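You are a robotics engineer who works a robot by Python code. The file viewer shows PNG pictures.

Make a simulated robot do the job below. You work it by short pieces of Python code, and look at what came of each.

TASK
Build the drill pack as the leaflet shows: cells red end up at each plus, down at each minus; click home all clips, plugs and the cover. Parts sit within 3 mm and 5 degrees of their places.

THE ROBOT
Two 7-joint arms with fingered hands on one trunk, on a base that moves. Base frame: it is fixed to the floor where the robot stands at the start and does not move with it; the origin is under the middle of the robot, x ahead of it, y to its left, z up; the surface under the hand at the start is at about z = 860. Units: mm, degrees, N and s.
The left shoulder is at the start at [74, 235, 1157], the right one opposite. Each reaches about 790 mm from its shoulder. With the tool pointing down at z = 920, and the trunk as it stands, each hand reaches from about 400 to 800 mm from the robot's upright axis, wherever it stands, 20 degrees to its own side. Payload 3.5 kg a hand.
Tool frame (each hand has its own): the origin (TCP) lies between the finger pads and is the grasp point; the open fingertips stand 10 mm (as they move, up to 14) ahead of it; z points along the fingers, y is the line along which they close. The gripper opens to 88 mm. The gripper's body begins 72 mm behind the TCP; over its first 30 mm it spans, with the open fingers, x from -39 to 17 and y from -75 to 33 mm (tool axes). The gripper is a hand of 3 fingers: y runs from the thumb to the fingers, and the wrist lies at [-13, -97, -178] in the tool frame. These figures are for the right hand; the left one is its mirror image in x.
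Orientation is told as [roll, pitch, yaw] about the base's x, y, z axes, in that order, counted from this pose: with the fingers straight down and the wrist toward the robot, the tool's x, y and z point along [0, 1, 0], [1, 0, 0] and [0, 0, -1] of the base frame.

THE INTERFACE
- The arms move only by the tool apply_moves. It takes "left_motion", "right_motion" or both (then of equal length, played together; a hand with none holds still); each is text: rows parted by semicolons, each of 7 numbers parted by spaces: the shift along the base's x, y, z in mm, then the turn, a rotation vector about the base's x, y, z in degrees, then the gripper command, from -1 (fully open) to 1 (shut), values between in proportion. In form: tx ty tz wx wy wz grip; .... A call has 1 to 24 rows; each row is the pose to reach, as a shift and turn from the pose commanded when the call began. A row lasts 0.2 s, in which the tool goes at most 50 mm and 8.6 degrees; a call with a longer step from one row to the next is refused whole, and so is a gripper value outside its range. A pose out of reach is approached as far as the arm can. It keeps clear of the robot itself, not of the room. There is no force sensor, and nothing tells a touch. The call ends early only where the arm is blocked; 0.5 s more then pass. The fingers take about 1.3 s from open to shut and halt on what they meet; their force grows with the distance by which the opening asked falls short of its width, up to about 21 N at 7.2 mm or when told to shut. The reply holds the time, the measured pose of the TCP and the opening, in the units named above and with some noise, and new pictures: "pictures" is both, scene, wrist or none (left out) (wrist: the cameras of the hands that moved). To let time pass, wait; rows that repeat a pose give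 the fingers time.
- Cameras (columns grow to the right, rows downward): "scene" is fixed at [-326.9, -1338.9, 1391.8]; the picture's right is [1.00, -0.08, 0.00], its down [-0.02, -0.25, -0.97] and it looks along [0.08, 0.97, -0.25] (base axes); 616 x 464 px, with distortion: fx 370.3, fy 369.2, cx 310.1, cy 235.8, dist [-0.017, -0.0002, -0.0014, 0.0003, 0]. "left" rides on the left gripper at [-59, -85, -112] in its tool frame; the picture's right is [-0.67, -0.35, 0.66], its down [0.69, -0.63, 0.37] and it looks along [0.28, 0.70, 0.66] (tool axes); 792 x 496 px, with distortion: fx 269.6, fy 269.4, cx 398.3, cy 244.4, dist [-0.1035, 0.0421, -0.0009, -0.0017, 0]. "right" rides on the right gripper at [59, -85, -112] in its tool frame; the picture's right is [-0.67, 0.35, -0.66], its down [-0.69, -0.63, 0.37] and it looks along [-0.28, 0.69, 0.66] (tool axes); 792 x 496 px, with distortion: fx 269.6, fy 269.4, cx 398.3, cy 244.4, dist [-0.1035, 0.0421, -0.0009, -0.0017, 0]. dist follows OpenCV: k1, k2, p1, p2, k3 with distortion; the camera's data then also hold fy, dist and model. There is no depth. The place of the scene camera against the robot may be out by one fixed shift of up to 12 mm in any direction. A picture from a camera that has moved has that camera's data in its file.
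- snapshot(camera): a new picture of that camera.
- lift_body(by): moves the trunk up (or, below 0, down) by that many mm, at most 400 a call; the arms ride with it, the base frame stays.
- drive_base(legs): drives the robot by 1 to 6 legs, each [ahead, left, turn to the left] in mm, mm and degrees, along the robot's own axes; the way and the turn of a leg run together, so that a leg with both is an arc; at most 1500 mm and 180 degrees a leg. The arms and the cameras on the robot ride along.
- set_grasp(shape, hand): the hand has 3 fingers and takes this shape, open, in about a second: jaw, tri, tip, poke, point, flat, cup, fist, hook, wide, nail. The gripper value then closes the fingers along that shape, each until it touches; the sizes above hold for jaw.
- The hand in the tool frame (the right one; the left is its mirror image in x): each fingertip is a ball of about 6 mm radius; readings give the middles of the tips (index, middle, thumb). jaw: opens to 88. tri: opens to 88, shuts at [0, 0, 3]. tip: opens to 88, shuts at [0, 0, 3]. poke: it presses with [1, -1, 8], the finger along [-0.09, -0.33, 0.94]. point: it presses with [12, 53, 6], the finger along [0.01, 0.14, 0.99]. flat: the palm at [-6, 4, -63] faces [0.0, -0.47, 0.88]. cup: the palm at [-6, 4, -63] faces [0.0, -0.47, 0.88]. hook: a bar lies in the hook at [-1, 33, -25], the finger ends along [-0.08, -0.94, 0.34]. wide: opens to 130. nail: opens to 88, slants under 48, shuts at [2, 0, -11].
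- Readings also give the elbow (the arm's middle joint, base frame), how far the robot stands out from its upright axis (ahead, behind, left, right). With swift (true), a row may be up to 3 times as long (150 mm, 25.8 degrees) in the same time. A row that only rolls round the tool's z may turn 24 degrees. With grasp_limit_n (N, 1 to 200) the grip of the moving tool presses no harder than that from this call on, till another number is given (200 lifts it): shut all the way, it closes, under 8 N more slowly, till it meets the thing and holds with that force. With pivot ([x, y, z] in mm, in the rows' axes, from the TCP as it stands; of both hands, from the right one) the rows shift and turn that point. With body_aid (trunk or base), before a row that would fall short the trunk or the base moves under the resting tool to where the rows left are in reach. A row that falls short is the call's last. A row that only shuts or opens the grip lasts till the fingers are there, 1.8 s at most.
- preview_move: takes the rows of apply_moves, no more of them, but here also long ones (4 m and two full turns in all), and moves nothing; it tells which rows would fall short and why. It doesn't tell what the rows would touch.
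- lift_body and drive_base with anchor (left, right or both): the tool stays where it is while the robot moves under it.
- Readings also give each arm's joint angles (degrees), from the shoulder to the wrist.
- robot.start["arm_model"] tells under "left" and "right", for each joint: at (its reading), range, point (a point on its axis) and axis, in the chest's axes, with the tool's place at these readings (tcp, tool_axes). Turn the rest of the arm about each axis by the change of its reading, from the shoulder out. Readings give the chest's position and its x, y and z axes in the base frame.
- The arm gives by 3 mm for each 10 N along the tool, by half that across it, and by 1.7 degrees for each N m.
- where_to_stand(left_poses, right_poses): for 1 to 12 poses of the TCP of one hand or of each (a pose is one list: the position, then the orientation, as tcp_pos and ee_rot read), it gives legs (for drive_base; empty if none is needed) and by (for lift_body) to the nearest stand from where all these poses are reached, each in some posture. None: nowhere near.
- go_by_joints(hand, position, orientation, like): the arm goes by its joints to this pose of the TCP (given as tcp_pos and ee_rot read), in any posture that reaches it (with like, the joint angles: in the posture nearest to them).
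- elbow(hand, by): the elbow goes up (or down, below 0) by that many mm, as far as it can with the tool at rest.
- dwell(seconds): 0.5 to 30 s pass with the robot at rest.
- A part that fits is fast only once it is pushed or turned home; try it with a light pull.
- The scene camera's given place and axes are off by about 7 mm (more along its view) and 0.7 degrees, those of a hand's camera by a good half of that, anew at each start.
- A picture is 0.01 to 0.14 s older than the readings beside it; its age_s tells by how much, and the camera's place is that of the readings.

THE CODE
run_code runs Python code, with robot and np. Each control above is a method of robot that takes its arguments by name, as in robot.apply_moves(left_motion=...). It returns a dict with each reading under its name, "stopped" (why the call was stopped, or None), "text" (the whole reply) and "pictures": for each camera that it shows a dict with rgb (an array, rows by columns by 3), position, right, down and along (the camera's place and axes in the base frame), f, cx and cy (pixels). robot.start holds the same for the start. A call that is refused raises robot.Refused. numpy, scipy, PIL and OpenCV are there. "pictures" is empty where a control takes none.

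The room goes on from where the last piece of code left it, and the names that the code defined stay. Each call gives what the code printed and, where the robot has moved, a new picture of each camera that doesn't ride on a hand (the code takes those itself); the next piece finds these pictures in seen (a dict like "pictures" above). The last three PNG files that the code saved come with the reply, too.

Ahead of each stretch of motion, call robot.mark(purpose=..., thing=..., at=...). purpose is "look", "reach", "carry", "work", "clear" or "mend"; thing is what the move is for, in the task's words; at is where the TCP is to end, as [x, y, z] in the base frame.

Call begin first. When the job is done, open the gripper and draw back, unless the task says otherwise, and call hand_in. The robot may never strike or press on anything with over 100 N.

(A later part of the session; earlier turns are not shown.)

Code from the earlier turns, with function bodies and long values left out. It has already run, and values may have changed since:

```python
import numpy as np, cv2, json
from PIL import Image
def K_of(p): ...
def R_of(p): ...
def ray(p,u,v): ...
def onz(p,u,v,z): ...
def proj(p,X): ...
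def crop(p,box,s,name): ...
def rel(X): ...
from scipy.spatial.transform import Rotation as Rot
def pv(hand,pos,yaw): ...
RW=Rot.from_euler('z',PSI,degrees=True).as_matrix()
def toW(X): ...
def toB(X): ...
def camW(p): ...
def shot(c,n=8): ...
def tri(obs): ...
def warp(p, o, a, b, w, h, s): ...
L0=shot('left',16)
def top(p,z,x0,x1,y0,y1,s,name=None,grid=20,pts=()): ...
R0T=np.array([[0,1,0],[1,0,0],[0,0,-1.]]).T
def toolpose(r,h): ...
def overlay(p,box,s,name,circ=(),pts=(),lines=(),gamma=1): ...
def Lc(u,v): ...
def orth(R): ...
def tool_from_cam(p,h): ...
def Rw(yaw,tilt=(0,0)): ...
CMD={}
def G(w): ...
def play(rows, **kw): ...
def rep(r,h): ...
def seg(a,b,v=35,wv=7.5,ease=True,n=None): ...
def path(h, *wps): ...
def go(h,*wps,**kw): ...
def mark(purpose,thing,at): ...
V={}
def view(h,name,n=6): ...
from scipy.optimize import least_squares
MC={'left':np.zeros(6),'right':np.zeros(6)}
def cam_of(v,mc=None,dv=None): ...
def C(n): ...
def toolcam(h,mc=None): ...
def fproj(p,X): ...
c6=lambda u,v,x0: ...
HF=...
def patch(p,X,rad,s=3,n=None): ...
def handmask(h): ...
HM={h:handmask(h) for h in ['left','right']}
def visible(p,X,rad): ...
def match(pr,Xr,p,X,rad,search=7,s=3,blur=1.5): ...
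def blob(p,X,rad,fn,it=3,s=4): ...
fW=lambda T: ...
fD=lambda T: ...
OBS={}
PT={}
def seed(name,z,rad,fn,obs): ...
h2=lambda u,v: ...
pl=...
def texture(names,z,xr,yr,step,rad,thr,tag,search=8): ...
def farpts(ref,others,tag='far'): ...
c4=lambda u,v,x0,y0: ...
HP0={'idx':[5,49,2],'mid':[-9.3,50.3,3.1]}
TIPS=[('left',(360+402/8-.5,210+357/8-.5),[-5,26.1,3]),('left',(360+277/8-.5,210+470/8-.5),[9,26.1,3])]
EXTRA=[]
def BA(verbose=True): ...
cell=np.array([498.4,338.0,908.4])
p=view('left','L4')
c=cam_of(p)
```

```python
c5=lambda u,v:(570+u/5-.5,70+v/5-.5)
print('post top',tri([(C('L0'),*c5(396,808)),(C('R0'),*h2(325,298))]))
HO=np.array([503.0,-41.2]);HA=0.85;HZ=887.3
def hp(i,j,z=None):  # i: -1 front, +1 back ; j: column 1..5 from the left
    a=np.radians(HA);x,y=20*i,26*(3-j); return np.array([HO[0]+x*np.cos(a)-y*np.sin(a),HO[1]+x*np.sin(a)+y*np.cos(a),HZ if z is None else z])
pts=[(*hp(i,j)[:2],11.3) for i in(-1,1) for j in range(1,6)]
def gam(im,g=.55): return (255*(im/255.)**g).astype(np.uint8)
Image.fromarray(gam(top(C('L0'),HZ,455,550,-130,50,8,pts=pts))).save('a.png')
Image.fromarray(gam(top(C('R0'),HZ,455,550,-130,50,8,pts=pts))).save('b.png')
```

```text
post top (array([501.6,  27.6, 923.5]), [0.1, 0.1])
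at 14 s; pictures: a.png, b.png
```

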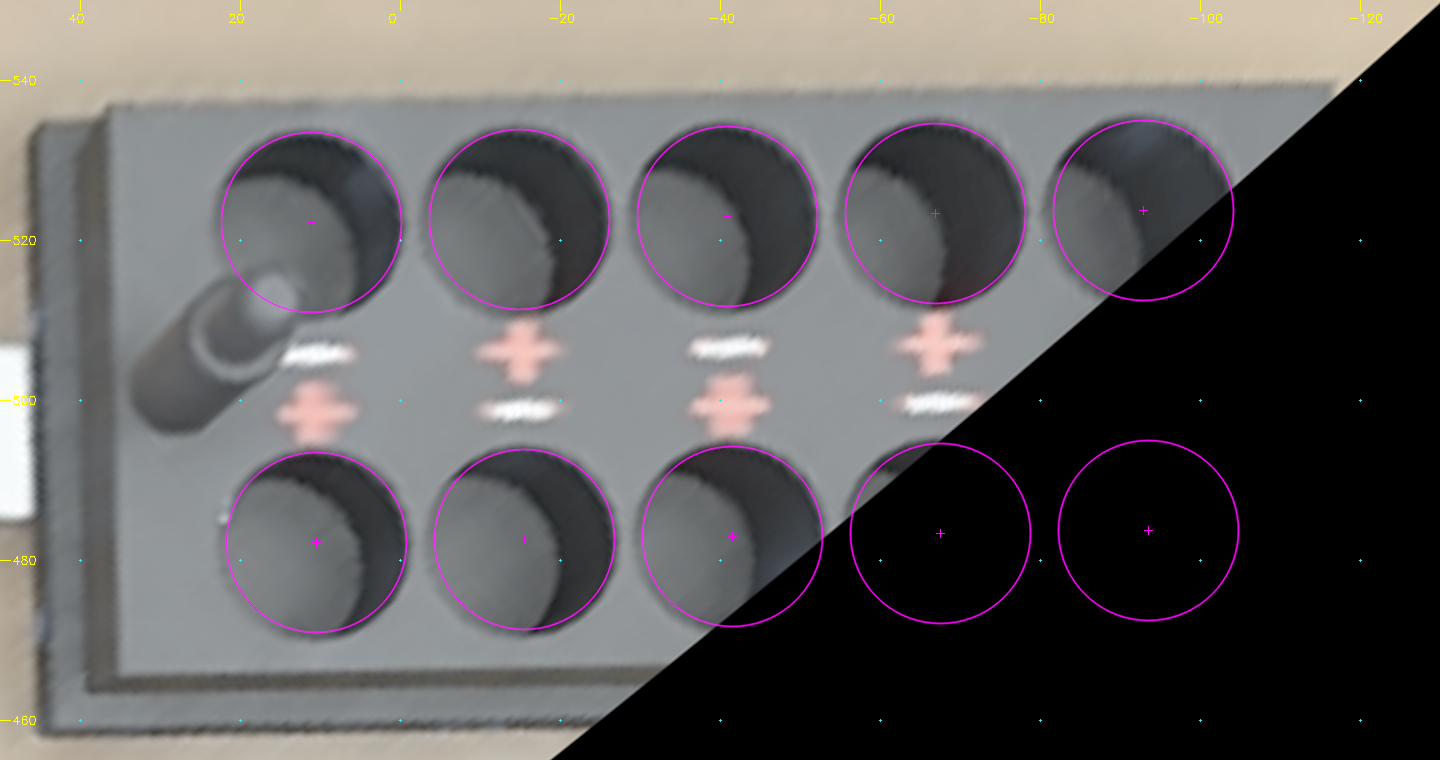

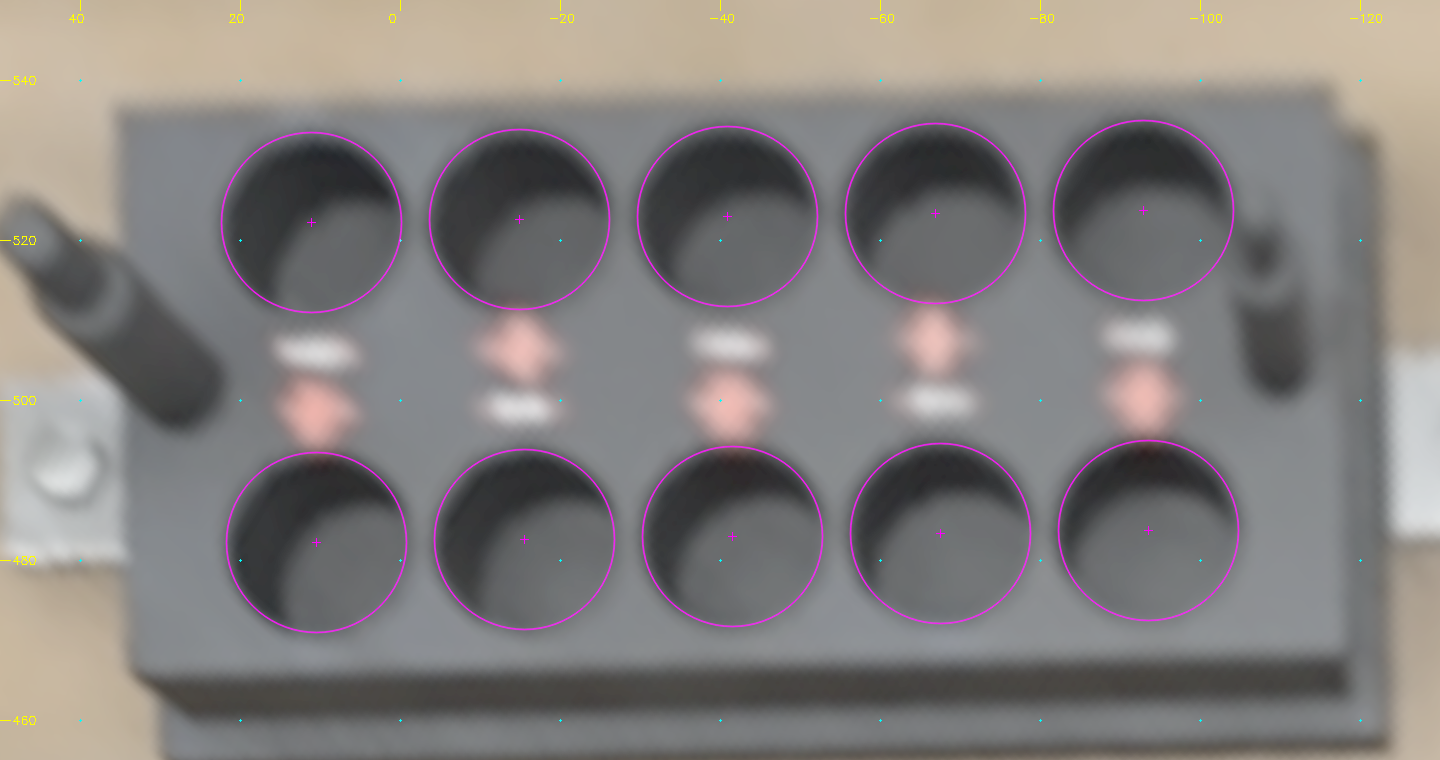

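```python
def preview(h,rows):
    c=CMD[h]
    s='; '.join('%.2f %.2f %.2f %.3f %.3f %.3f %.4f'%(*(RW@(p-c['p'])),*(RW@(R*c['R'].inv()).as_rotvec(degrees=True)),G(w)) for p,R,w in rows[:24])
    return robot.preview_move(**{h+'_motion':s})['text'].split('\n')[0]
def simcam(h,pos,R):
    v=dict(V['L0' if h=='left' else 'R0']); v['tool']=(np.array(pos,float),R.as_matrix()@R0T); return cam_of(v,None,np.zeros(6))
for pos,yaw,tl in [([553,-268,990],30,(0,0)),([553,-268,990],20,(10,0)),([545,-250,985],15,(20,0)),([560,-240,975],20,(25,0)),([560,-240,975],10,(30,0))]:
    R=Rw(yaw,tl); c=simcam('right',pos,R)
    print(pos,yaw,tl,preview('right',path('right',dict(p=pos,R=R))),'cam',c['position'],fproj(c,[hp(-1,1),hp(1,1,950),hp(-1,5),hp(1,5,950)]).tolist().__repr__()[:0],fproj(c,[hp(-1,1),hp(1,1,950),hp(-1,5),hp(1,5,950)]).ravel())
print(preview('left',path('left',dict(p=[497,336,975]),dict(p=[484,-43,975]),dict(p=[484,-43,915]))))
```

```text
[553, -268, 990] 30 (0, 0) every row is in reach cam [ 448.4 -258.3 1103.8]  [ 91.5  14.9 168.3 -42.1 146.2 139.4 224.2  85.6]
[553, -268, 990] 20 (10, 0) every row is in reach cam [ 458.7 -259.7 1112.6]  [ 38.8  92.   90.7  13.3 125.1 200.9 181.7 129.9]
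[545, -250, 985] 15 (20, 0) every row is in reach cam [ 457.5 -254.7 1112.7]  [ 83.7 177.1 114.6 100.  160.  258.3 198.5 182.7]
[560, -240, 975] 20 (25, 0) right hand would fall short: row 6 (row 6: joint 7 at its end (1 is at the shoulder); short by 14.0 mm and 2.0 degrees; another posture of the arm reaches the last pose; with body_aid the robot looks for a place from which the rows are in reach) cam [ 477.1 -262.8 1103.8]  [114.7 193.7 141.7 121.2 170.1 270.8 205.4 195.1]
[560, -240, 975] 10 (30, 0) every row is in reach cam [ 476.3 -259.2 1103.9]  [ 75.7 246.   90.4 163.8 157.8 314.8 180.4 230.3]
every row is in reach
at 14 s; pictures: scene
```

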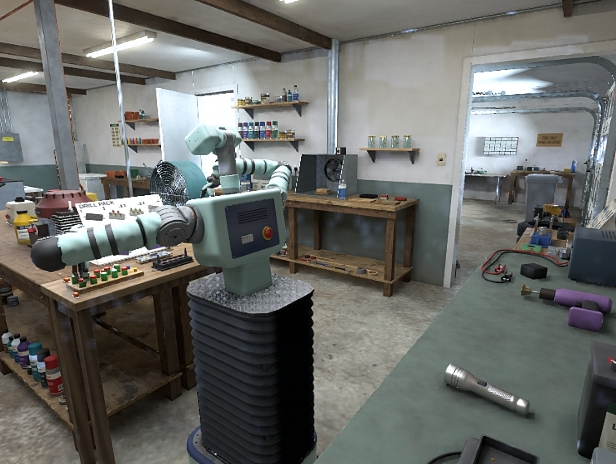

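```python
T=hp(-1,3)
mark('carry','red-up cell',T+[1.5,-2,50])
x0=CMD['left']['p']
Lr=path('left',dict(d=[0.5,0,22],v=11),dict(p=[497,330,960],v=36),dict(p=[495,295,975],v=40),dict(p=[486,10,978],v=46),dict(p=[T[0]+1.5,T[1]+2,970],v=26),dict(p=[T[0]+1.5,T[1]-2,940],v=16))
Rr=path('right',dict(p=[560,-232,955],R=Rw(10,(30,0)),n=len(Lr)-3))
play({'left':Lr,'right':Rr})
p=view('left','L5');q=view('right','R1')
crop(p,(0,0,792,496),2,'a.png');crop(q,(0,0,792,496),2,'b.png')
```

```text
t 18.5 left cmd [484.5 -43.5 940. ] meas [484.4 -44.2 942.8] [-0.2  0.  -0.3] w 15.4 [[-5.7, 10.5, 3.2], [8.2, 13.9, 3.1], [-0.1, -13.9, 2.2]]
t 18.5 right cmd [ 560. -232.  955.] meas [ 558.7 -229.9  956.3] [30.2  0.  10. ] w 87.6 [[5.4, 48.8, 2.0], [-9.7, 50.0, 3.2], [-0.1, -50.1, 1.2]]
at 19 s; pictures: scene, a.png, b.png
```

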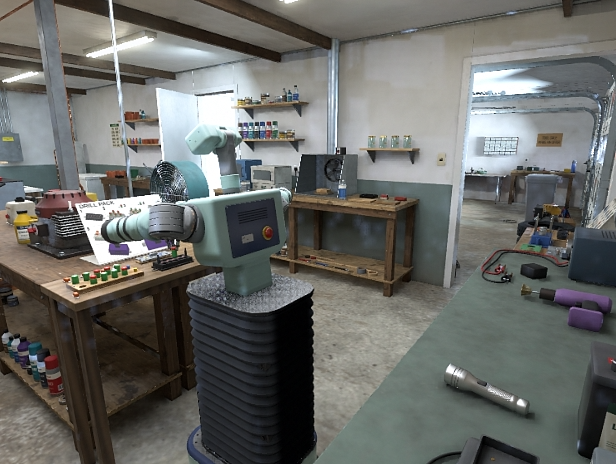

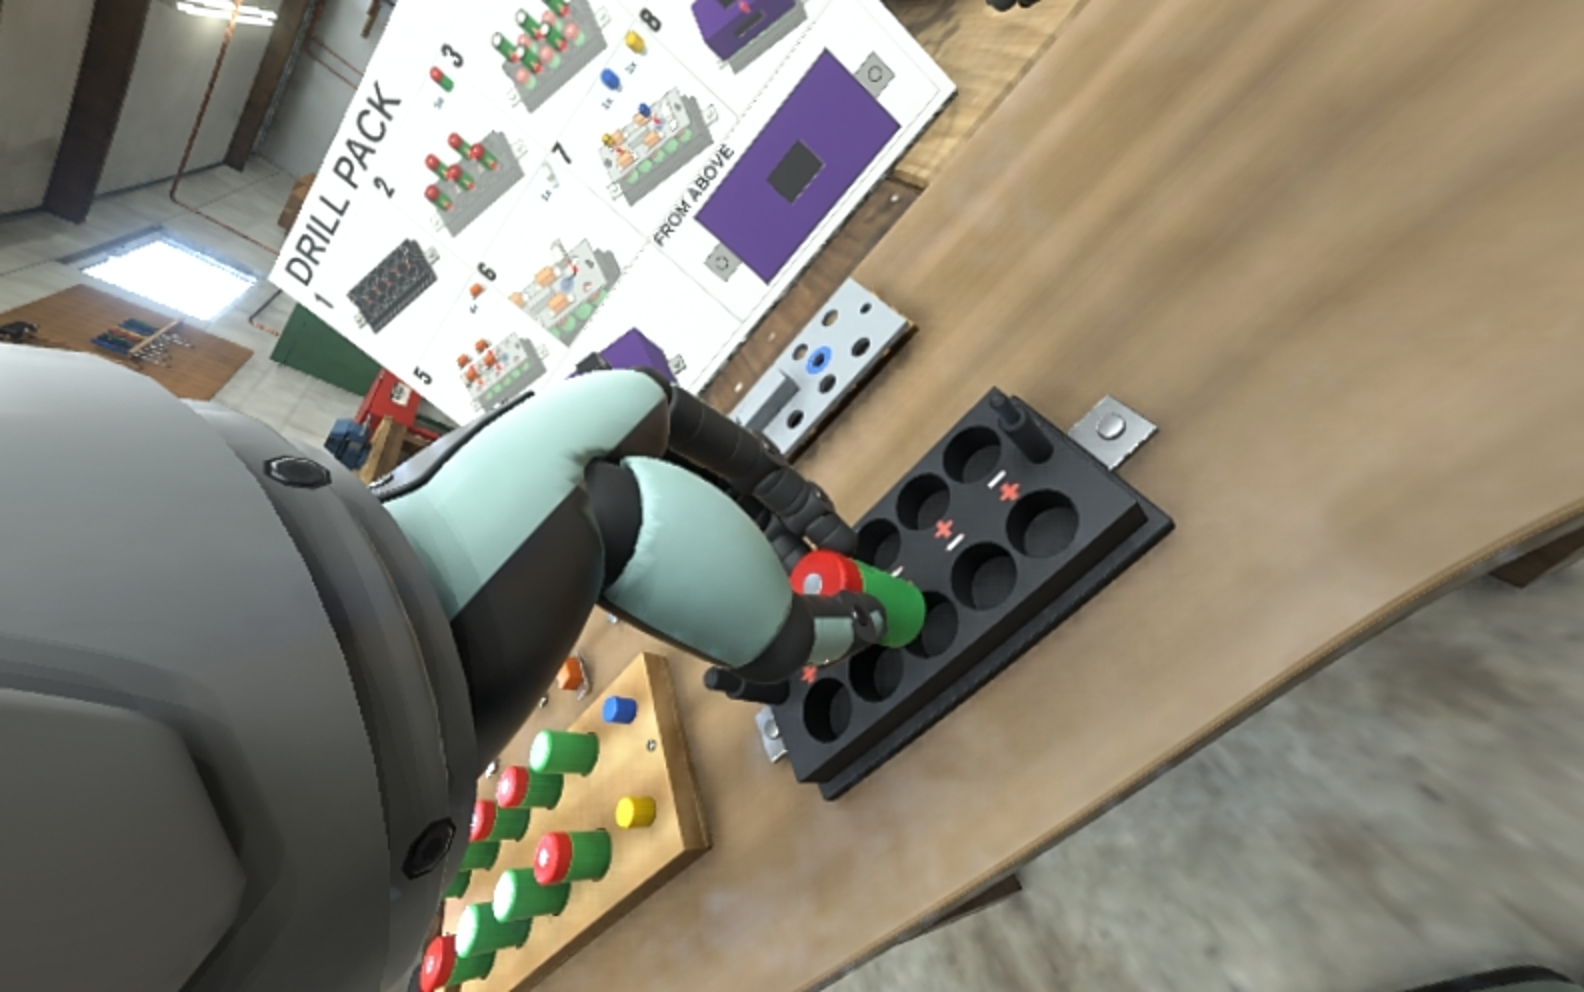

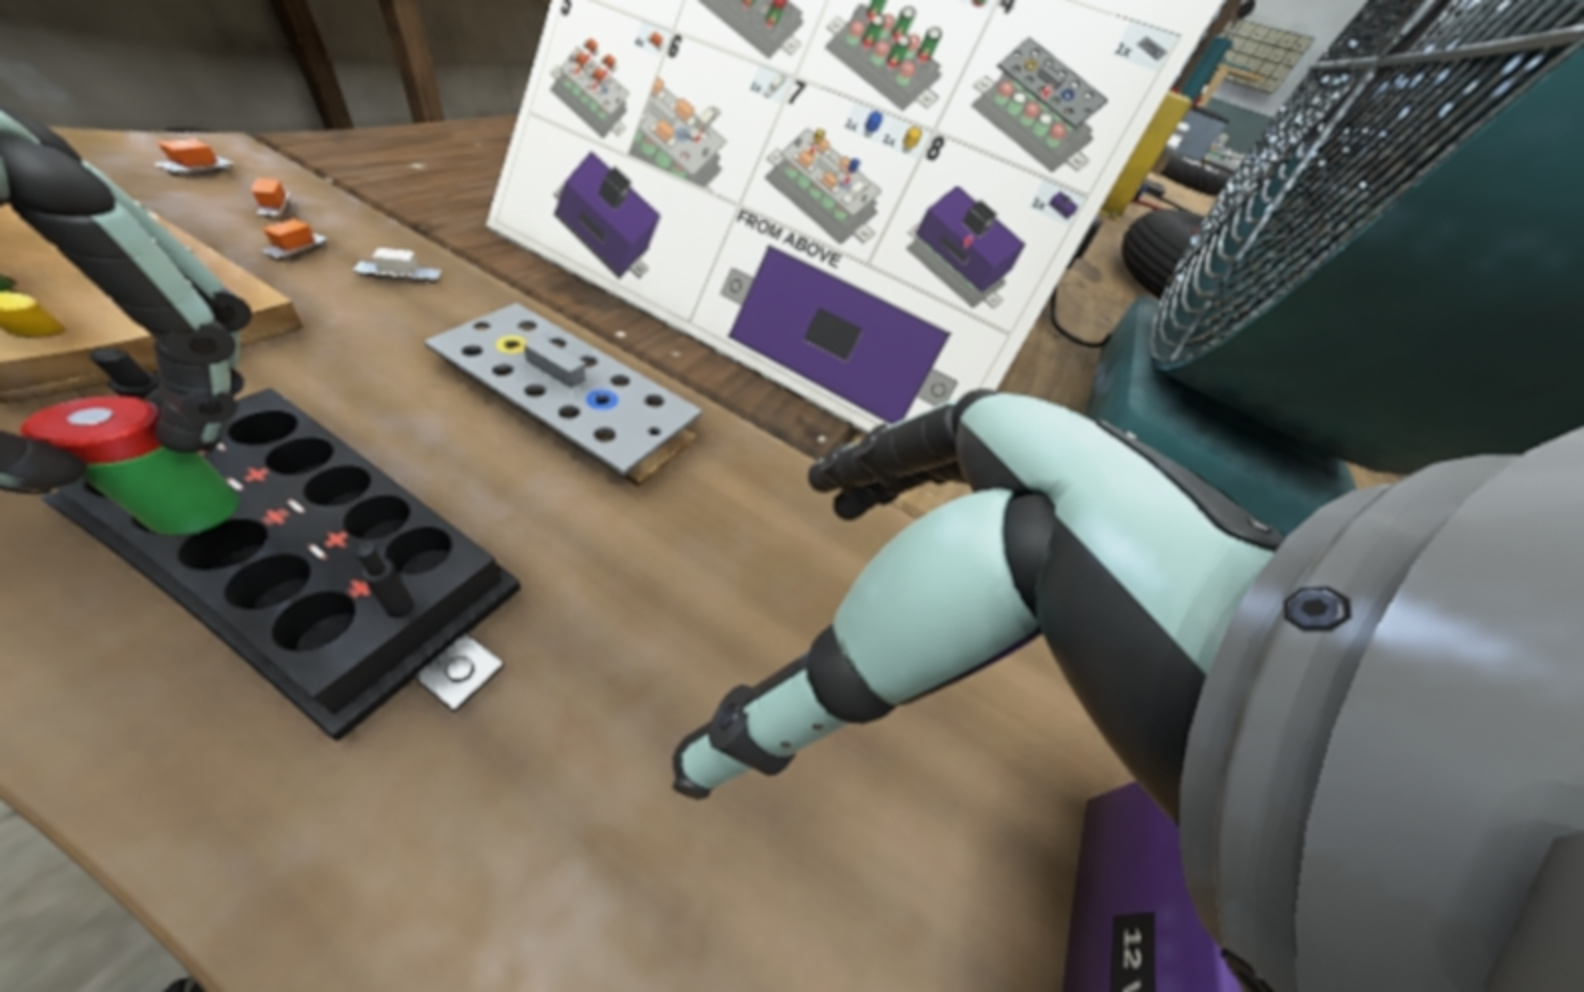

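```python
for j in range(1,6):
    for i,t in[(-1,'f'),(1,'b')]:
        a=np.radians(HA);x,y=3.7*i,26*(3-j); k='sg%s%d'%(t,j); plus=(j%2==1)==(i==-1)
        X=np.array([HO[0]+x*np.cos(a)-y*np.sin(a),HO[1]+x*np.sin(a)+y*np.cos(a),HZ]); PT[k]=X; OBS[k]={}
for k in range(4): OBS.pop('plus%d'%k);PT.pop('plus%d'%k)
fRed=lambda T:T[...,0]-T[...,2]; fBlue=lambda T:T[...,2]
def signs(vn,skip=()):
    p=C(vn)
    for j in range(1,6):
        for i,t in[(-1,'f'),(1,'b')]:
            k='sg%s%d'%(t,j); plus=(j%2==1)==(i==-1)
            if k in skip or not visible(p,PT[k],6): continue
            OBS[k][vn]=blob(p,PT[k],7 if plus else 6.5,fRed if plus else (lambda T:2*T[...,2]-T[...,0]),it=4)
signs('L0',skip=['sgb1']);signs('R0');signs('L5',skip=['sgf1','sgb1','sgf2','sgb2','sgf3','sgb3']);signs('R1',skip=['sgf1','sgb1'])
def plateholes(vn,skip=()):
    p=C(vn)
    for n in pl:
        if n in skip or not visible(p,PT[n],7): continue
        OBS[n][vn]=blob(p,PT[n],7.5 if n not in('pY','pBl') else 5.5,fD,it=4)
plateholes('L5',skip=['pA','pY','p1f','p2f','p1b','p2b']);plateholes('R1',skip=['p2b'])
def rematch(vn,keys,rad,thr=.8,search=6,s=3):
    p=C(vn);cnt=0
    for k in keys:
        if not visible(p,PT[k],rad+2): continue
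        refs=[n for n in OBS[k] if n!=vn]
        if not refs: continue
        d=(PT[k]-p['position']);d/=np.linalg.norm(d)
        ref=max(refs,key=lambda n:ray(C(n),*OBS[k][n])@d); cr=C(ref)
        q,sc=match(cr,onz(cr,*OBS[k][ref],PT[k][2]),p,PT[k],rad,search,s)
        if sc>thr: OBS[k][vn]=q;cnt+=1
    return cnt
tex=[k for k in PT if k.startswith('t_')]
for vn in ['L3','L4','L5','R1']: print(vn,rematch(vn,tex,13,s=1.5))
OBS['f5'].pop('L2');OBS['b5'].pop('L1')
for vn in ['L3','L4']:
    p=C(vn)
    for k,rad in [('f4',6),('f1',6),('b2',6),('b3',6),('f2',10),('f3',10),('b1',10),('b4',10)]:
        if visible(p,PT[k],rad): OBS[k][vn]=blob(p,PT[k],rad,fW)
seed('rscr',865,0,None,dict(L5=h2(1111,425),R1=h2(460,668),R0=h2(532,531)))
OBS['tscr']['L5']=np.array(h2(651,745))
print(texture(['L5','R1','R0'],860,(700,800),(-330,100),20,13,.8,'t2'))
BA()
for k in PT:
    if not k.startswith(('far','t_','t2')): print(k,PT[k],{n:round(float(np.linalg.norm(fproj(C(n),PT[k])[0]-OBS[k][n])),1) for n in OBS[k]})
```

```text
L3 32
L4 32
L5 5
R1 20
17
MC {'left': [5.75, -1.43, -3.58, -0.16, 0.13, 0.05], 'right': [2.45, -1.41, -2.09, 0.19, 0.16, -0.05]} sd [0.47, 1.04, 0.96, 0.13, 0.09, 0.08, 0.66, 1.07, 0.97, 0.14, 0.11, 0.11]
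L0 67 med err 0.15 [0.66, 0.29, -0.24, -0.01, -0.01, 0.01]
L1 74 med err 0.12 [-0.8, 0.28, -0.08, -0.07, -0.02, -0.05]
L2 61 med err 0.12 [0.06, 0.42, -0.23, 0.05, -0.01, 0.04]
L3 40 med err 0.07 [0.15, -0.37, 0.16, 0.0, 0.04, -0.07]
L4 40 med err 0.07 [0.11, -0.19, 0.51, 0.04, 0.03, -0.03]
L5 27 med err 0.12 [0.15, -0.45, -0.12, -0.01, -0.04, 0.1]
R0 62 med err 0.14 [0.05, 0.16, -0.19, 0.05, -0.04, 0.03]
R1 50 med err 0.14 [-0.38, -0.14, 0.18, -0.05, 0.05, 0.02]
[[ 0.1  0.   0.2  0.1]
 [ 0.1 -0.1  0.2  0.1]
 [ 0.   0.3  0.  -0.3]
 [-0.   0.2 -0.  -0.2]
 [ 0.  -0.1  0.   0.1]
 [ 0.  -0.   0.   0. ]
 [-0.1 -0.1 -0.1  0.1]] [[-0.6 -0.1]
 [ 0.3  0.3]]
f1 [500.6 178.9 908.8] {'L0': 0.2, 'L1': 0.2, 'L2': 0.1, 'L3': 0.1, 'L4': 0.1}
f4 [498.4 298.3 909.2] {'L0': 0.2, 'L1': 0.2, 'L2': 0.0, 'L3': 0.0, 'L4': 0.1}
f5 [497.7 336.2 910.8] {'L0': 1.1}
b2 [555.7 219.6 908.9] {'L0': 0.1, 'L1': 0.2, 'L2': 0.2, 'L3': 0.2, 'L4': 0.1}
b3 [555.3 259.5 908.8] {'L1': 0.0, 'L2': 0.0, 'L3': 0.1, 'L4': 0.0}
b1 [556.2 180.  909. ] {'L0': 0.3, 'L1': 0.3, 'L2': 0.1, 'R0': 0.2, 'L3': 0.1, 'L4': 0.0}
f2 [500.  218.6 908.6] {'L1': 0.1, 'L2': 0.1, 'L3': 0.0, 'L4': 0.1}
f3 [499.3 258.5 909. ] {'L1': 0.0, 'L2': 0.0, 'L3': 0.1, 'L4': 0.1}
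b4 [554.3 299.2 909.3] {'L1': 0.3, 'L2': 0.2, 'L3': 0.1, 'L4': 0.1}
b5 [552.9 337.2 911.1] {'L0': 1.0}
tscr [529.3 121.7 880.2] {'L0': 0.3, 'L1': 0.4, 'L2': 0.3, 'R0': 0.1, 'L5': 0.1}
hscr [500.5  53.1 867.4] {'L0': 0.2, 'R0': 0.2}
pA [645.6  31.2 879.3] {'L0': 0.1, 'L1': 0.2, 'R0': 0.2, 'R1': 0.3}
p1f [626.   13.8 879.1] {'L0': 0.1, 'L1': 0.1, 'R0': 0.0, 'R1': 0.0}
p2f [626.5 -12.1 879.2] {'L0': 0.1, 'L1': 0.1, 'R0': 0.2, 'R1': 0.1}
p3f [627.1 -37.9 879.2] {'L0': 0.0, 'R0': 0.1, 'R1': 0.1}
p4f [627.4 -63.9 879.3] {'L0': 0.0, 'R0': 0.1, 'L5': 0.0, 'R1': 0.0}
p5f [627.9 -89.7 879.3] {'L0': 0.0, 'R0': 0.1, 'L5': 0.0, 'R1': 0.0}
p1b [665.9  14.6 879.3] {'L0': 0.1, 'L1': 0.2, 'R0': 0.1, 'R1': 0.3}
p2b [666.4 -11.4 879.1] {'L0': 0.1, 'L1': 0.1}
p4b [667.2 -63.1 879.4] {'L0': 0.1, 'R0': 0.1, 'L5': 0.2, 'R1': 0.1}
p5b [667.8 -88.9 879.4] {'L0': 0.0, 'R0': 0.0, 'L5': 0.2, 'R1': 0.2}
pB [ 648.1 -106.3  879.2] {'L0': 0.1, 'R0': 0.0, 'L5': 0.1, 'R1': 0.1}
pY [645.9   4.3 879.8] {'L0': 0.2, 'L1': 0.1, 'R0': 0.3, 'R1': 0.2}
pBl [647.3 -68.6 879.1] {'L0': 0.1, 'R0': 0.2, 'L5': 0.1, 'R1': 0.1}
sgf1 [497.8  11.3 887.9] {'L0': 0.0, 'R0': 0.0}
sgb1 [505.9  10.8 887.3] {'R0': 0.6}
sgf2 [498.1 -14.5 887.9] {'L0': 0.1, 'R0': 0.4, 'R1': 0.1}
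sgb2 [505.5 -14.4 887.9] {'L0': 0.0, 'R0': 0.1, 'R1': 0.1}
sgf3 [498.7 -40.4 887.8] {'L0': 0.0, 'R0': 0.1, 'R1': 0.1}
sgb3 [506.  -40.3 887.9] {'L0': 0.1, 'R0': 0.2, 'R1': 0.0}
sgf4 [499.1 -66.3 888. ] {'R0': 0.3, 'L5': 0.2, 'R1': 0.0}
sgb4 [506.4 -66.1 888. ] {'L0': 0.1, 'R0': 0.2, 'L5': 0.2, 'R1': 0.2}
sgf5 [499.3 -92.2 888.2] {'R0': 0.0, 'L5': 0.3, 'R1': 0.3}
sgb5 [506.2 -91.9 889.5] {'R0': 0.3, 'L5': 0.4, 'R1': 1.1}
rscr [ 503.9 -134.3  867.3] {'L5': 0.1, 'R1': 0.3, 'R0': 0.4}
at 19 s; pictures: none, as the robot has not moved
```

```python
from scipy.ndimage import map_coordinates, gaussian_filter
HO=np.array([502.35,-40.35]);HZ=887.7
CR=10.5
def chan(p,kind):
    key='_'+kind
    if key not in p:
        a=p['rgb'].astype(float)
        if kind=='green': c=a[...,1]-.5*(a[...,0]+a[...,2])
        elif kind=='red': c=a[...,0]-1.0*a[...,1]
        elif kind=='lum': c=a.mean(2)
        elif kind=='min': c=a.min(2)
        elif kind=='orange': c=a[...,0]-a[...,2]
        p[key]=gaussian_filter(c,.6)
    return p[key]
def edge_search(img,q,nrm,rng,thr):
    # bright inside -> falls along nrm
    t=np.arange(-rng,rng+.01,.25); S_=q[:,None,:]+t[None,:,None]*nrm[:,None,:]
    v=map_coordinates(img,[S_[...,1],S_[...,0]],order=3,mode='nearest',prefilter=False); g=-np.gradient(v,.25,axis=1)
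    i=g.argmax(1); ok=(g.max(1)>thr)&(i>0)&(i<len(t)-1); i=np.clip(i,1,len(t)-2); r_=np.arange(len(q))
    a,b,c=g[r_,i-1],g[r_,i],g[r_,i+1]; d=.5*(a-c)/(a-2*b+c-1e-9)
    ok&=(q[:,0]>3)&(q[:,0]<788)&(q[:,1]>3)&(q[:,1]<492)
    return q+(t[i]+np.clip(d,-1,1)*.25)[:,None]*nrm,ok
def cyl_samples(p,B,ax,L,R,h0,h1,parts):
    # silhouette of a cylinder between heights h0..h1 above foot B ; returns 3D points and outward offsets
    d=B+ax*(h0+h1)/2-p['position']; dn=d-ax*(d@ax); D=np.linalg.norm(dn); e1=-dn/D; e2=np.cross(ax,e1); al=np.arccos(min(1,R/D)); X=[];N=[]
    if 'side' in parts:
        for sg in(1,-1):
            n=np.cos(al)*e1+sg*np.sin(al)*e2
            for h in np.linspace(h0+1.5,h1-1.5,max(2,int((h1-h0)/2.5))): X.append(B+ax*h+R*n);N.append((n,ax))
    if 'low' in parts:
        for th in np.linspace(-1.3,1.3,15):
            n=np.cos(th)*e1+np.sin(th)*e2; X.append(B+ax*h0+R*n);N.append((n-ax,np.cross(ax,n)))
    if 'up' in parts:
        for th in np.linspace(np.pi-1.35,np.pi+1.35,15):
            n=np.cos(th)*e1+np.sin(th)*e2; X.append(B+ax*h1+R*n);N.append((n+ax,np.cross(ax,n)))
    return np.array(X),N
def img_normals(p,X,N):
    q=fproj(p,X); o=fproj(p,X+.3*np.array([n[0] for n in N]))-q; t=fproj(p,X+.3*np.array([n[1] for n in N]))-q
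    nr=np.c_[t[:,1],-t[:,0]];nr/=np.linalg.norm(nr,axis=1,keepdims=True);nr*=np.sign((nr*o).sum(1))[:,None]; return q,nr
def fit_edges(cams,model,x0,sig,rngs=(6,4,2.5,1.5,1.5),extra=None):
    x=np.array(x0,float);x0=x.copy()
    for rng in rngs:
        data=[]
        for p in cams:
            for gi,(X,N,kind,sgn,thr) in enumerate(model(x,p)):
                q,nr=img_normals(p,X,N); m,ok=edge_search(sgn*chan(p,kind),q,nr,rng,thr); data.append((m,nr,ok))
        def f(y):
            out=[];k=0
            for p in cams:
                for X,N,kind,sgn,thr in model(y,p):
                    m,nr,ok=data[k];k+=1; out.append((((fproj(p,X)-m)*nr).sum(1))[ok]/.3)
            return np.concatenate(out)
        def g(y):
            e=f(y); c=max(1,rng/1.5); e=np.sign(e)*c*np.sqrt(np.log1p((e/c)**2))
            return np.r_[e,(y-x0)/sig,extra(y) if extra else []]
        s=least_squares(g,x); x=s.x
    e=f(x); sd=np.sqrt(np.diag(np.linalg.inv(s.jac.T@s.jac)))
    return x,sd,(len(e),int((abs(e)<2).sum())),data
def axis_of(a,b): v=np.array([np.tan(np.radians(a)),np.tan(np.radians(b)),1]); return v/np.linalg.norm(v)
CL=42.;CB=8.
def cell_model(red):
    def model(x,p):
        B=x[:3];ax=axis_of(x[3],x[4]);L,R,band=(x[5:8] if len(x)>5 else (CL,CR,CB)); out=[]
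        if red:
            out.append((*cyl_samples(p,B,ax,L,R,.5,34+0*L,['side','low']),'green',1,3))
            out.append((*cyl_samples(p,B,ax,L,R,L-band,L,['low'])[:2],'red',1,8))
            out.append((*cyl_samples(p,B,ax,L,R,L-band,L-.5,['up']),'red',1,8))
        else:
            out.append((*cyl_samples(p,B,ax,L,R,.5,7,['side','low']),'red',1,4))
            out.append((*cyl_samples(p,B,ax,L,R,8,42,['side']),'green',1,3))
            out.append((*cyl_samples(p,B,ax,L,R,band,L-.5,['up','low']),'green',1,4))
        return out
    return model
def showfit(cams,model,x,data,centre,half,name,extra_circ=(),gamma=.65,px=760):
    ims=[];k=0
    for p in cams:
        q=fproj(p,centre)[0]; hw=int(np.abs(fproj(p,np.array(centre)+half*np.r_[np.eye(3),-np.eye(3)])-q).max()); box=(int(q[0])-hw,int(q[1])-hw,int(q[0])+hw,int(q[1])+hw); s=px/(2*hw)
        im=overlay(p,box,s,None,circ=extra_circ,gamma=gamma)
        if model:
          for X,N,kind,sgn,thr in model(x,p):
            for u in (fproj(p,X)+.5-box[:2])*s-.5: cv2.circle(im,(int(round(u[0])),int(round(u[1]))),2,(0,255,255),-1)
            if data:
                m,nr,ok=data[k];k+=1
                for u in (m[ok]+.5-box[:2])*s-.5: cv2.circle(im,(int(round(u[0])),int(round(u[1]))),1,(255,255,0),-1)
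        ims.append(cv2.resize(im,(px,px)))
    Image.fromarray(np.hstack(ims)).save(name)
cl,cr=C('L5'),C('R1'); tcp=cl['tcp']; print('tcp',tcp)
m=cell_model(True)
x,sd,n,data=fit_edges([cl,cr],m,[tcp[0]-.5,tcp[1]+2,tcp[2]-38,0,0,42,10.5,8],np.array([5,5,5,8,8,4,1,2]))
print(x,sd,n,'hole',hp(-1,3),'foot-tcp',x[:3]-tcp,'top-tcp',x[:3]+axis_of(*x[3:5])*x[5]-tcp)
showfit([cl,cr],m,x,data,x[:3]+[0,0,15],36,'a.png',[(hp(-1,3),11.8,[0,0,1])])
```

```text
tcp [484.1 -42.4 941.3]
[483.1 -39.6 904.9   0.3   3.   41.3  10.9   8.2] [0.1 0.1 0.1 0.2 0.3 0.1 0.  0.2] (99, 94) hole [482.4 -40.6 887.7] foot-tcp [ -1.    2.8 -36.4] top-tcp [-0.8  4.9  4.8]
at 19 s; pictures: a.png
```

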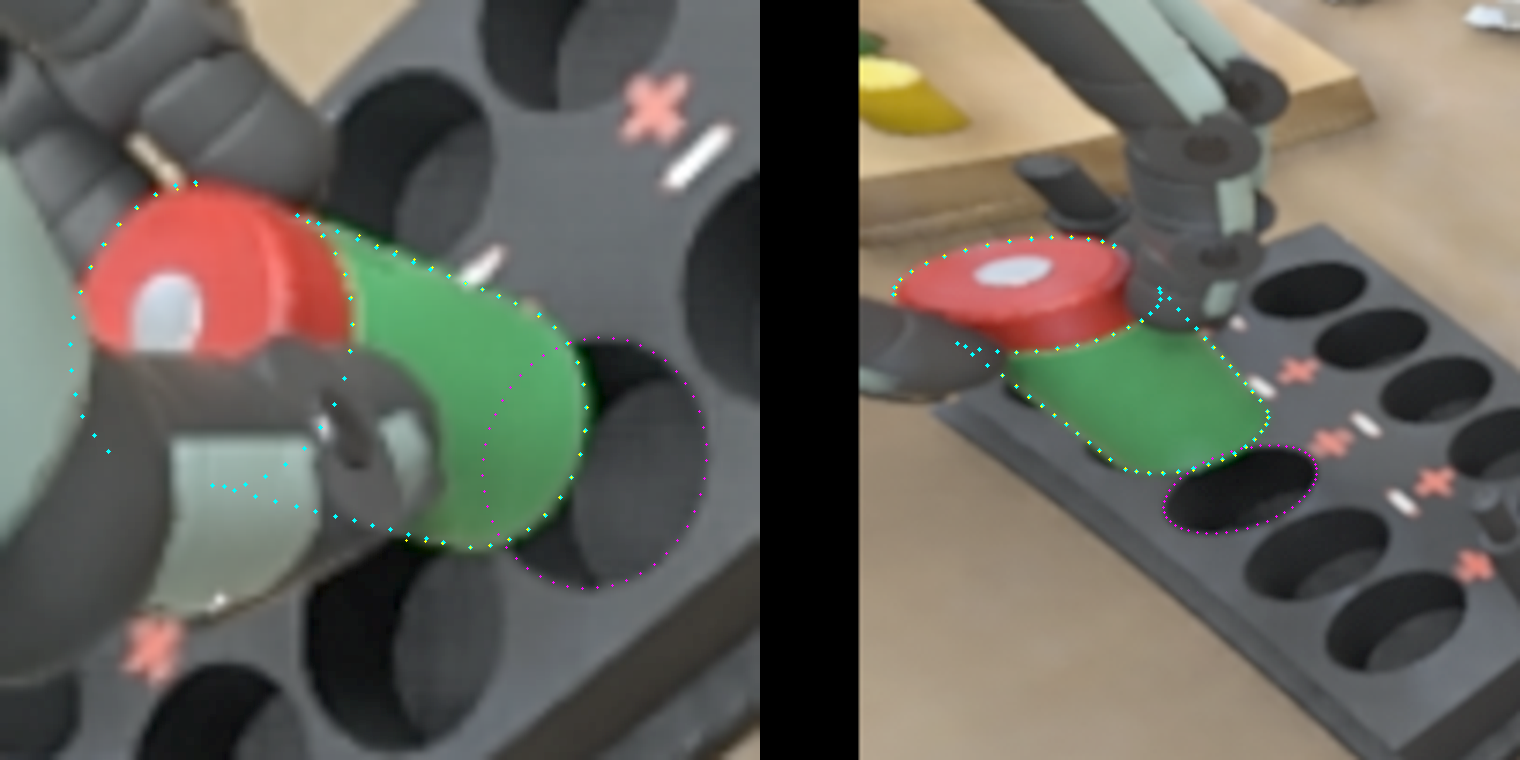

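```python
CL,CR,CB=41.3,10.9,8.2
def corrected(h,foot,ax,target,tcp=None,level=True,yaw=0):
    # commanded pose that brings the measured foot to target with the axis upright
    c=CMD[h]; rv=np.cross(ax,[0,0,1.]) if level else np.zeros(3); dR=Rot.from_euler('z',yaw,degrees=True)*Rot.from_rotvec(rv)
    tcp=c['p'] if tcp is None else tcp
    return c['p']+(np.array(target)+dR.apply(tcp-foot)-tcp), dR*c['R']
def hole_model(holes):
    def model(x,p):
        X=[];N=[]
        for c in holes:
            for th in np.linspace(0,2*np.pi,24,endpoint=False):
                n=np.array([np.cos(th),np.sin(th),0]); X.append(c+x[:3]+x[3]*n);N.append((n,np.cross([0,0,1],n)))
        return [(np.array(X),N,'lum',-1,2.5)]
    return model
hs=[hp(i,j) for i in(-1,1) for j in (3,4,5)]
xx,sd,n,data=fit_edges([cl,cr],hole_model(hs),[0,0,0,11.8],np.array([2,2,2,1]),rngs=(2,1.5,1.5));print(xx.round(2).tolist(),n)
foot=x[:3];ax=axis_of(*x[3:5])
pos,Rn_=corrected('left',foot,ax,hp(-1,3,HZ+3),cl['tcp'])
go('left',dict(p=pos,R=Rn_,n=2))
def look_cell(red,name,prior=None,circ=()):
    p=view('left',name,4);q=view('right','Rt',4);q['tool']=V[RS]['tool'];q['dv']=V[RS]['dv']
    cl,cr=cam_of(p),cam_of(q); m=cell_model(red)
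    if prior is None: prior=np.array([0,0,36.4])+[2.5,-1,0]
    f0=cl['tcp']+cl['Rt']@prior; a0=-cl['Rt'][:,2]
    x,sd,n,data=fit_edges([cl,cr],m,[*f0,np.degrees(a0[0]),np.degrees(a0[1])],np.array([4,4,3,6,6]))
    print('foot',x[:3],'tilt',x[3:],n,'tcp',cl['tcp'],'in tool',cl['Rt'].T@(x[:3]-cl['tcp']))
    showfit([cl,cr],m,x,data,x[:3]+[0,0,15],36,'a.png',circ)
    return x[:3],axis_of(*x[3:5]),cl
RS='R1'
foot,ax,cl=look_cell(True,'L6',circ=[(hp(-1,3),11.8,[0,0,1])]);print(hp(-1,3))
```

```text
[-0.0, 0.22, -0.63, 11.78] (268, 261)
t 19.3 left cmd [483.5 -46.5 925.6] meas [483.1 -45.5 927.7] [ 2.9 -0.4 -0.1] w 15.4 [[-5.7, 10.5, 3.2], [8.2, 13.9, 3.1], [-0.1, -13.9, 2.2]]
foot [482.  -41.8 892.2] tilt [-0.2 -0.2] (98, 88) tcp [483.6 -46.1 927. ] in tool [ 2.4 -2.  34.9]
[482.4 -40.6 887.7]
at 19 s; pictures: scene, a.png
```

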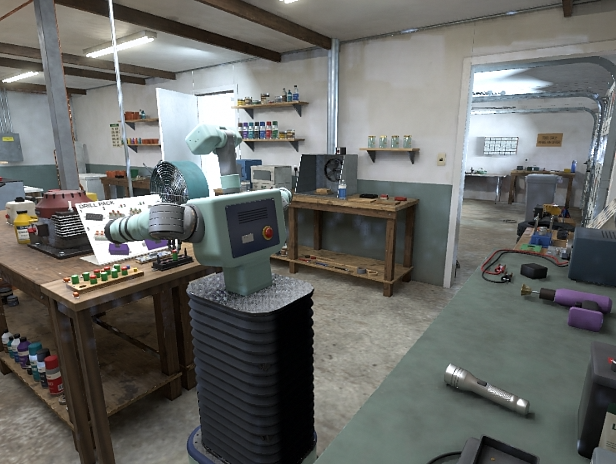

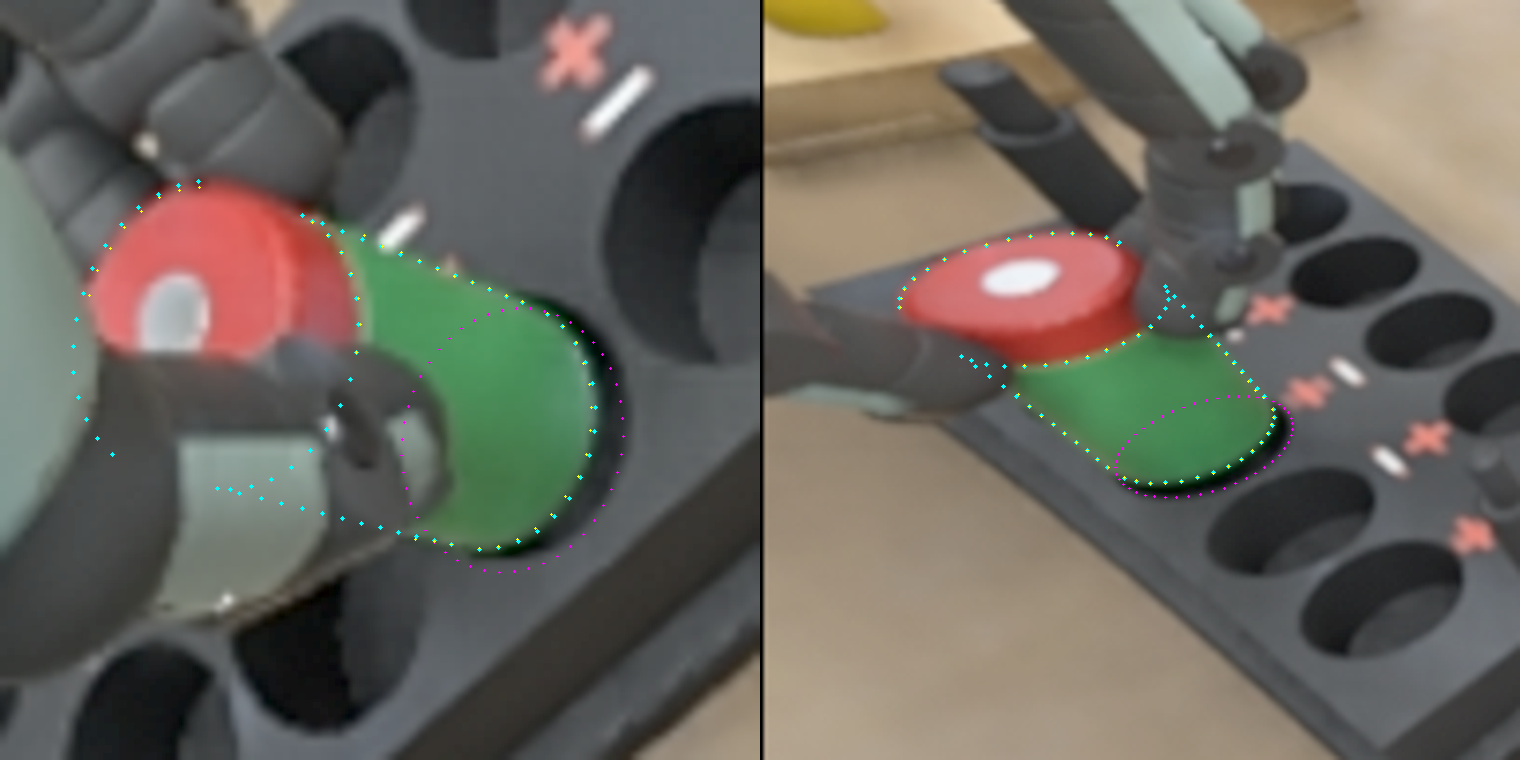

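```python
HO=HO+[0,.2];HZ=887.2;HR=11.8
def refine(v,groups,rngs=(3,2,1.5),sig=(.7,.7,.7,.1,.1,.1),pts=()):
    dv=np.array(v.get('dv',np.zeros(6)));sig=np.array(sig)
    for rng in rngs:
        p=cam_of(v,None,dv);data=[]
        for X,N,kind,sgn,thr in groups:
            ok0=((X-p['position'])@p['along']>30); q,nr=img_normals(p,X,N); m,ok=edge_search(sgn*chan(v,kind),q,nr,rng,thr)
            ok&=ok0; ok[ok]&=HM[v['hand']][q[ok,1].astype(int),q[ok,0].astype(int)]==0; data.append((X,m,nr,ok))
        def f(y):
            p=cam_of(v,None,y); return np.concatenate([(((fproj(p,X)-m)*nr).sum(1))[ok]/.4 for X,m,nr,ok in data]+[(fproj(p,X)[0]-u)/.15 for X,u in pts])
        def g(y):
            e=f(y);c=max(1,rng/1.5);return np.r_[np.sign(e)*c*np.sqrt(np.log1p((e/c)**2)),y/sig]
        dv=least_squares(g,dv).x
    e=f(dv); v['dv']=dv; return dv.round(2).tolist(),len(e),int((abs(e)<1.5).sum())
FILLED=set()
def holegroups(skip=()):
    return hole_model([hp(i,j) for i in(-1,1) for j in range(1,6) if (i,j) not in FILLED and (i,j) not in skip])([0,0,0,HR],None)
print(refine(V['R1'],holegroups([(-1,1),(-1,2),(-1,3)])))
def look_cell(red,name,hole,prior=None,new=True):
    if new:
        view('left',name,4);view('right','R'+name,4)
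    p=V[name];q=V['R'+name];q['tool']=V[RS]['tool'];q['dv']=V[RS]['dv'].copy()
    a=refine(p,holegroups([hole]));b=refine(q,holegroups([hole]),rngs=(1.5,1.5))
    cl,cr=cam_of(p),cam_of(q); m=cell_model(red)
    if prior is None: prior=np.array([2.5,-1,36.])
    f0=cl['tcp']+cl['Rt']@prior; a0=-cl['Rt'][:,2]
    x,sd,n,data=fit_edges([cl,cr],m,[*f0,np.degrees(a0[0]),np.degrees(a0[1])],np.array([4,4,3,6,6]))
    print(a,b);print('foot',x[:3],'off',x[:3]-hp(*hole),'tilt',x[3:],n,'tcp',cl['tcp'],'in tool',cl['Rt'].T@(x[:3]-cl['tcp']))
    showfit([cl,cr],m,x,data,x[:3]+[0,0,15],40,'a.png',[(hp(*hole),HR,[0,0,1])])
    return x[:3],axis_of(*x[3:5]),cl
V['RL6']=V['Rt']
foot,ax,cl=look_cell(True,'L6',(-1,3),new=False)
```

```text
([-0.68, -0.76, 0.67, 0.01, 0.05, -0.09], 166, 159)
([-0.81, 0.93, 0.11, 0.03, 0.03, -0.07], 108, 107) ([-0.58, -1.07, 0.57, 0.01, 0.07, -0.13], 159, 149)
foot [482.2 -40.4 890.9] off [-0.1  0.1  3.7] tilt [-0.3  0.2] (98, 92) tcp [482.8 -45.2 927.1] in tool [ 2.8 -0.9 36.4]
at 19 s; pictures: a.png
```

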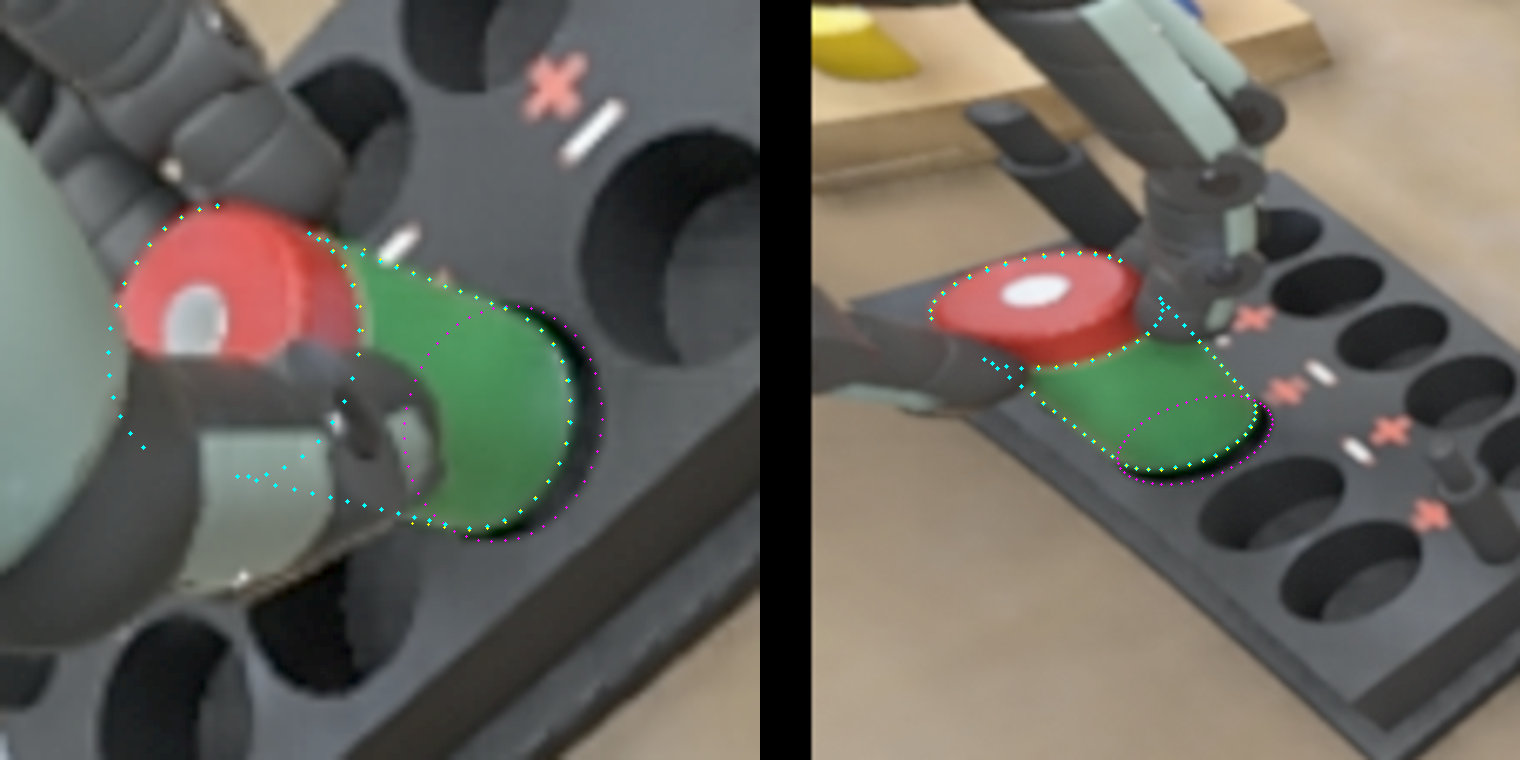

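```python
go('left',dict(d=[0.1,-.1,-8],n=2),dict(d=[0,0,-11],n=2))
p=view('left','L7');q=view('right','RL7');q['tool']=V[RS]['tool'];q['dv']=V[RS]['dv'].copy()
FILLED.add((-1,3))
print(refine(p,holegroups()),refine(q,holegroups()))
cl,cr=cam_of(p),cam_of(q)
def top_model(red):
    def model(x,p):
        ax=axis_of(x[3],x[4]);B=x[:3]-ax*CL
        if red: return [(*cyl_samples(p,B,ax,CL,CR,20,34,['side']),'green',1,3),(*cyl_samples(p,B,ax,CL,CR,CL-CB,CL,['low']),'red',1,8),(*cyl_samples(p,B,ax,CL,CR,CL-CB,CL-.5,['up']),'red',1,8)]
        return [(*cyl_samples(p,B,ax,CL,CR,20,CL-.5,['side','up']),'green',1,3)]
    return model
x,sd,n,data=fit_edges([cl,cr],top_model(True),[*hp(-1,3,913),0,0],np.array([3,3,3,3,3]));print(x,n,cl['tcp'])
showfit([cl,cr],top_model(True),x,data,x[:3]-[0,0,10],45,'a.png')
```

```text
t 20.6 left cmd [483.6 -46.6 906.6] meas [481.  -45.8 907.1] [ 2.9 -0.4 -0.1] w 15.4 [[-5.7, 10.5, 3.2], [8.2, 13.9, 3.1], [-0.1, -13.9, 2.2]]
([-0.82, 1.84, -0.06, 0.03, 0.04, -0.08], 102, 101) ([-0.65, -0.81, 0.63, 0.0, 0.05, -0.13], 163, 154)
[481.5 -39.7 913.4  -1.1   0.2] (42, 35) [482.2 -44.7 908.6]
at 21 s; pictures: scene, a.png
```

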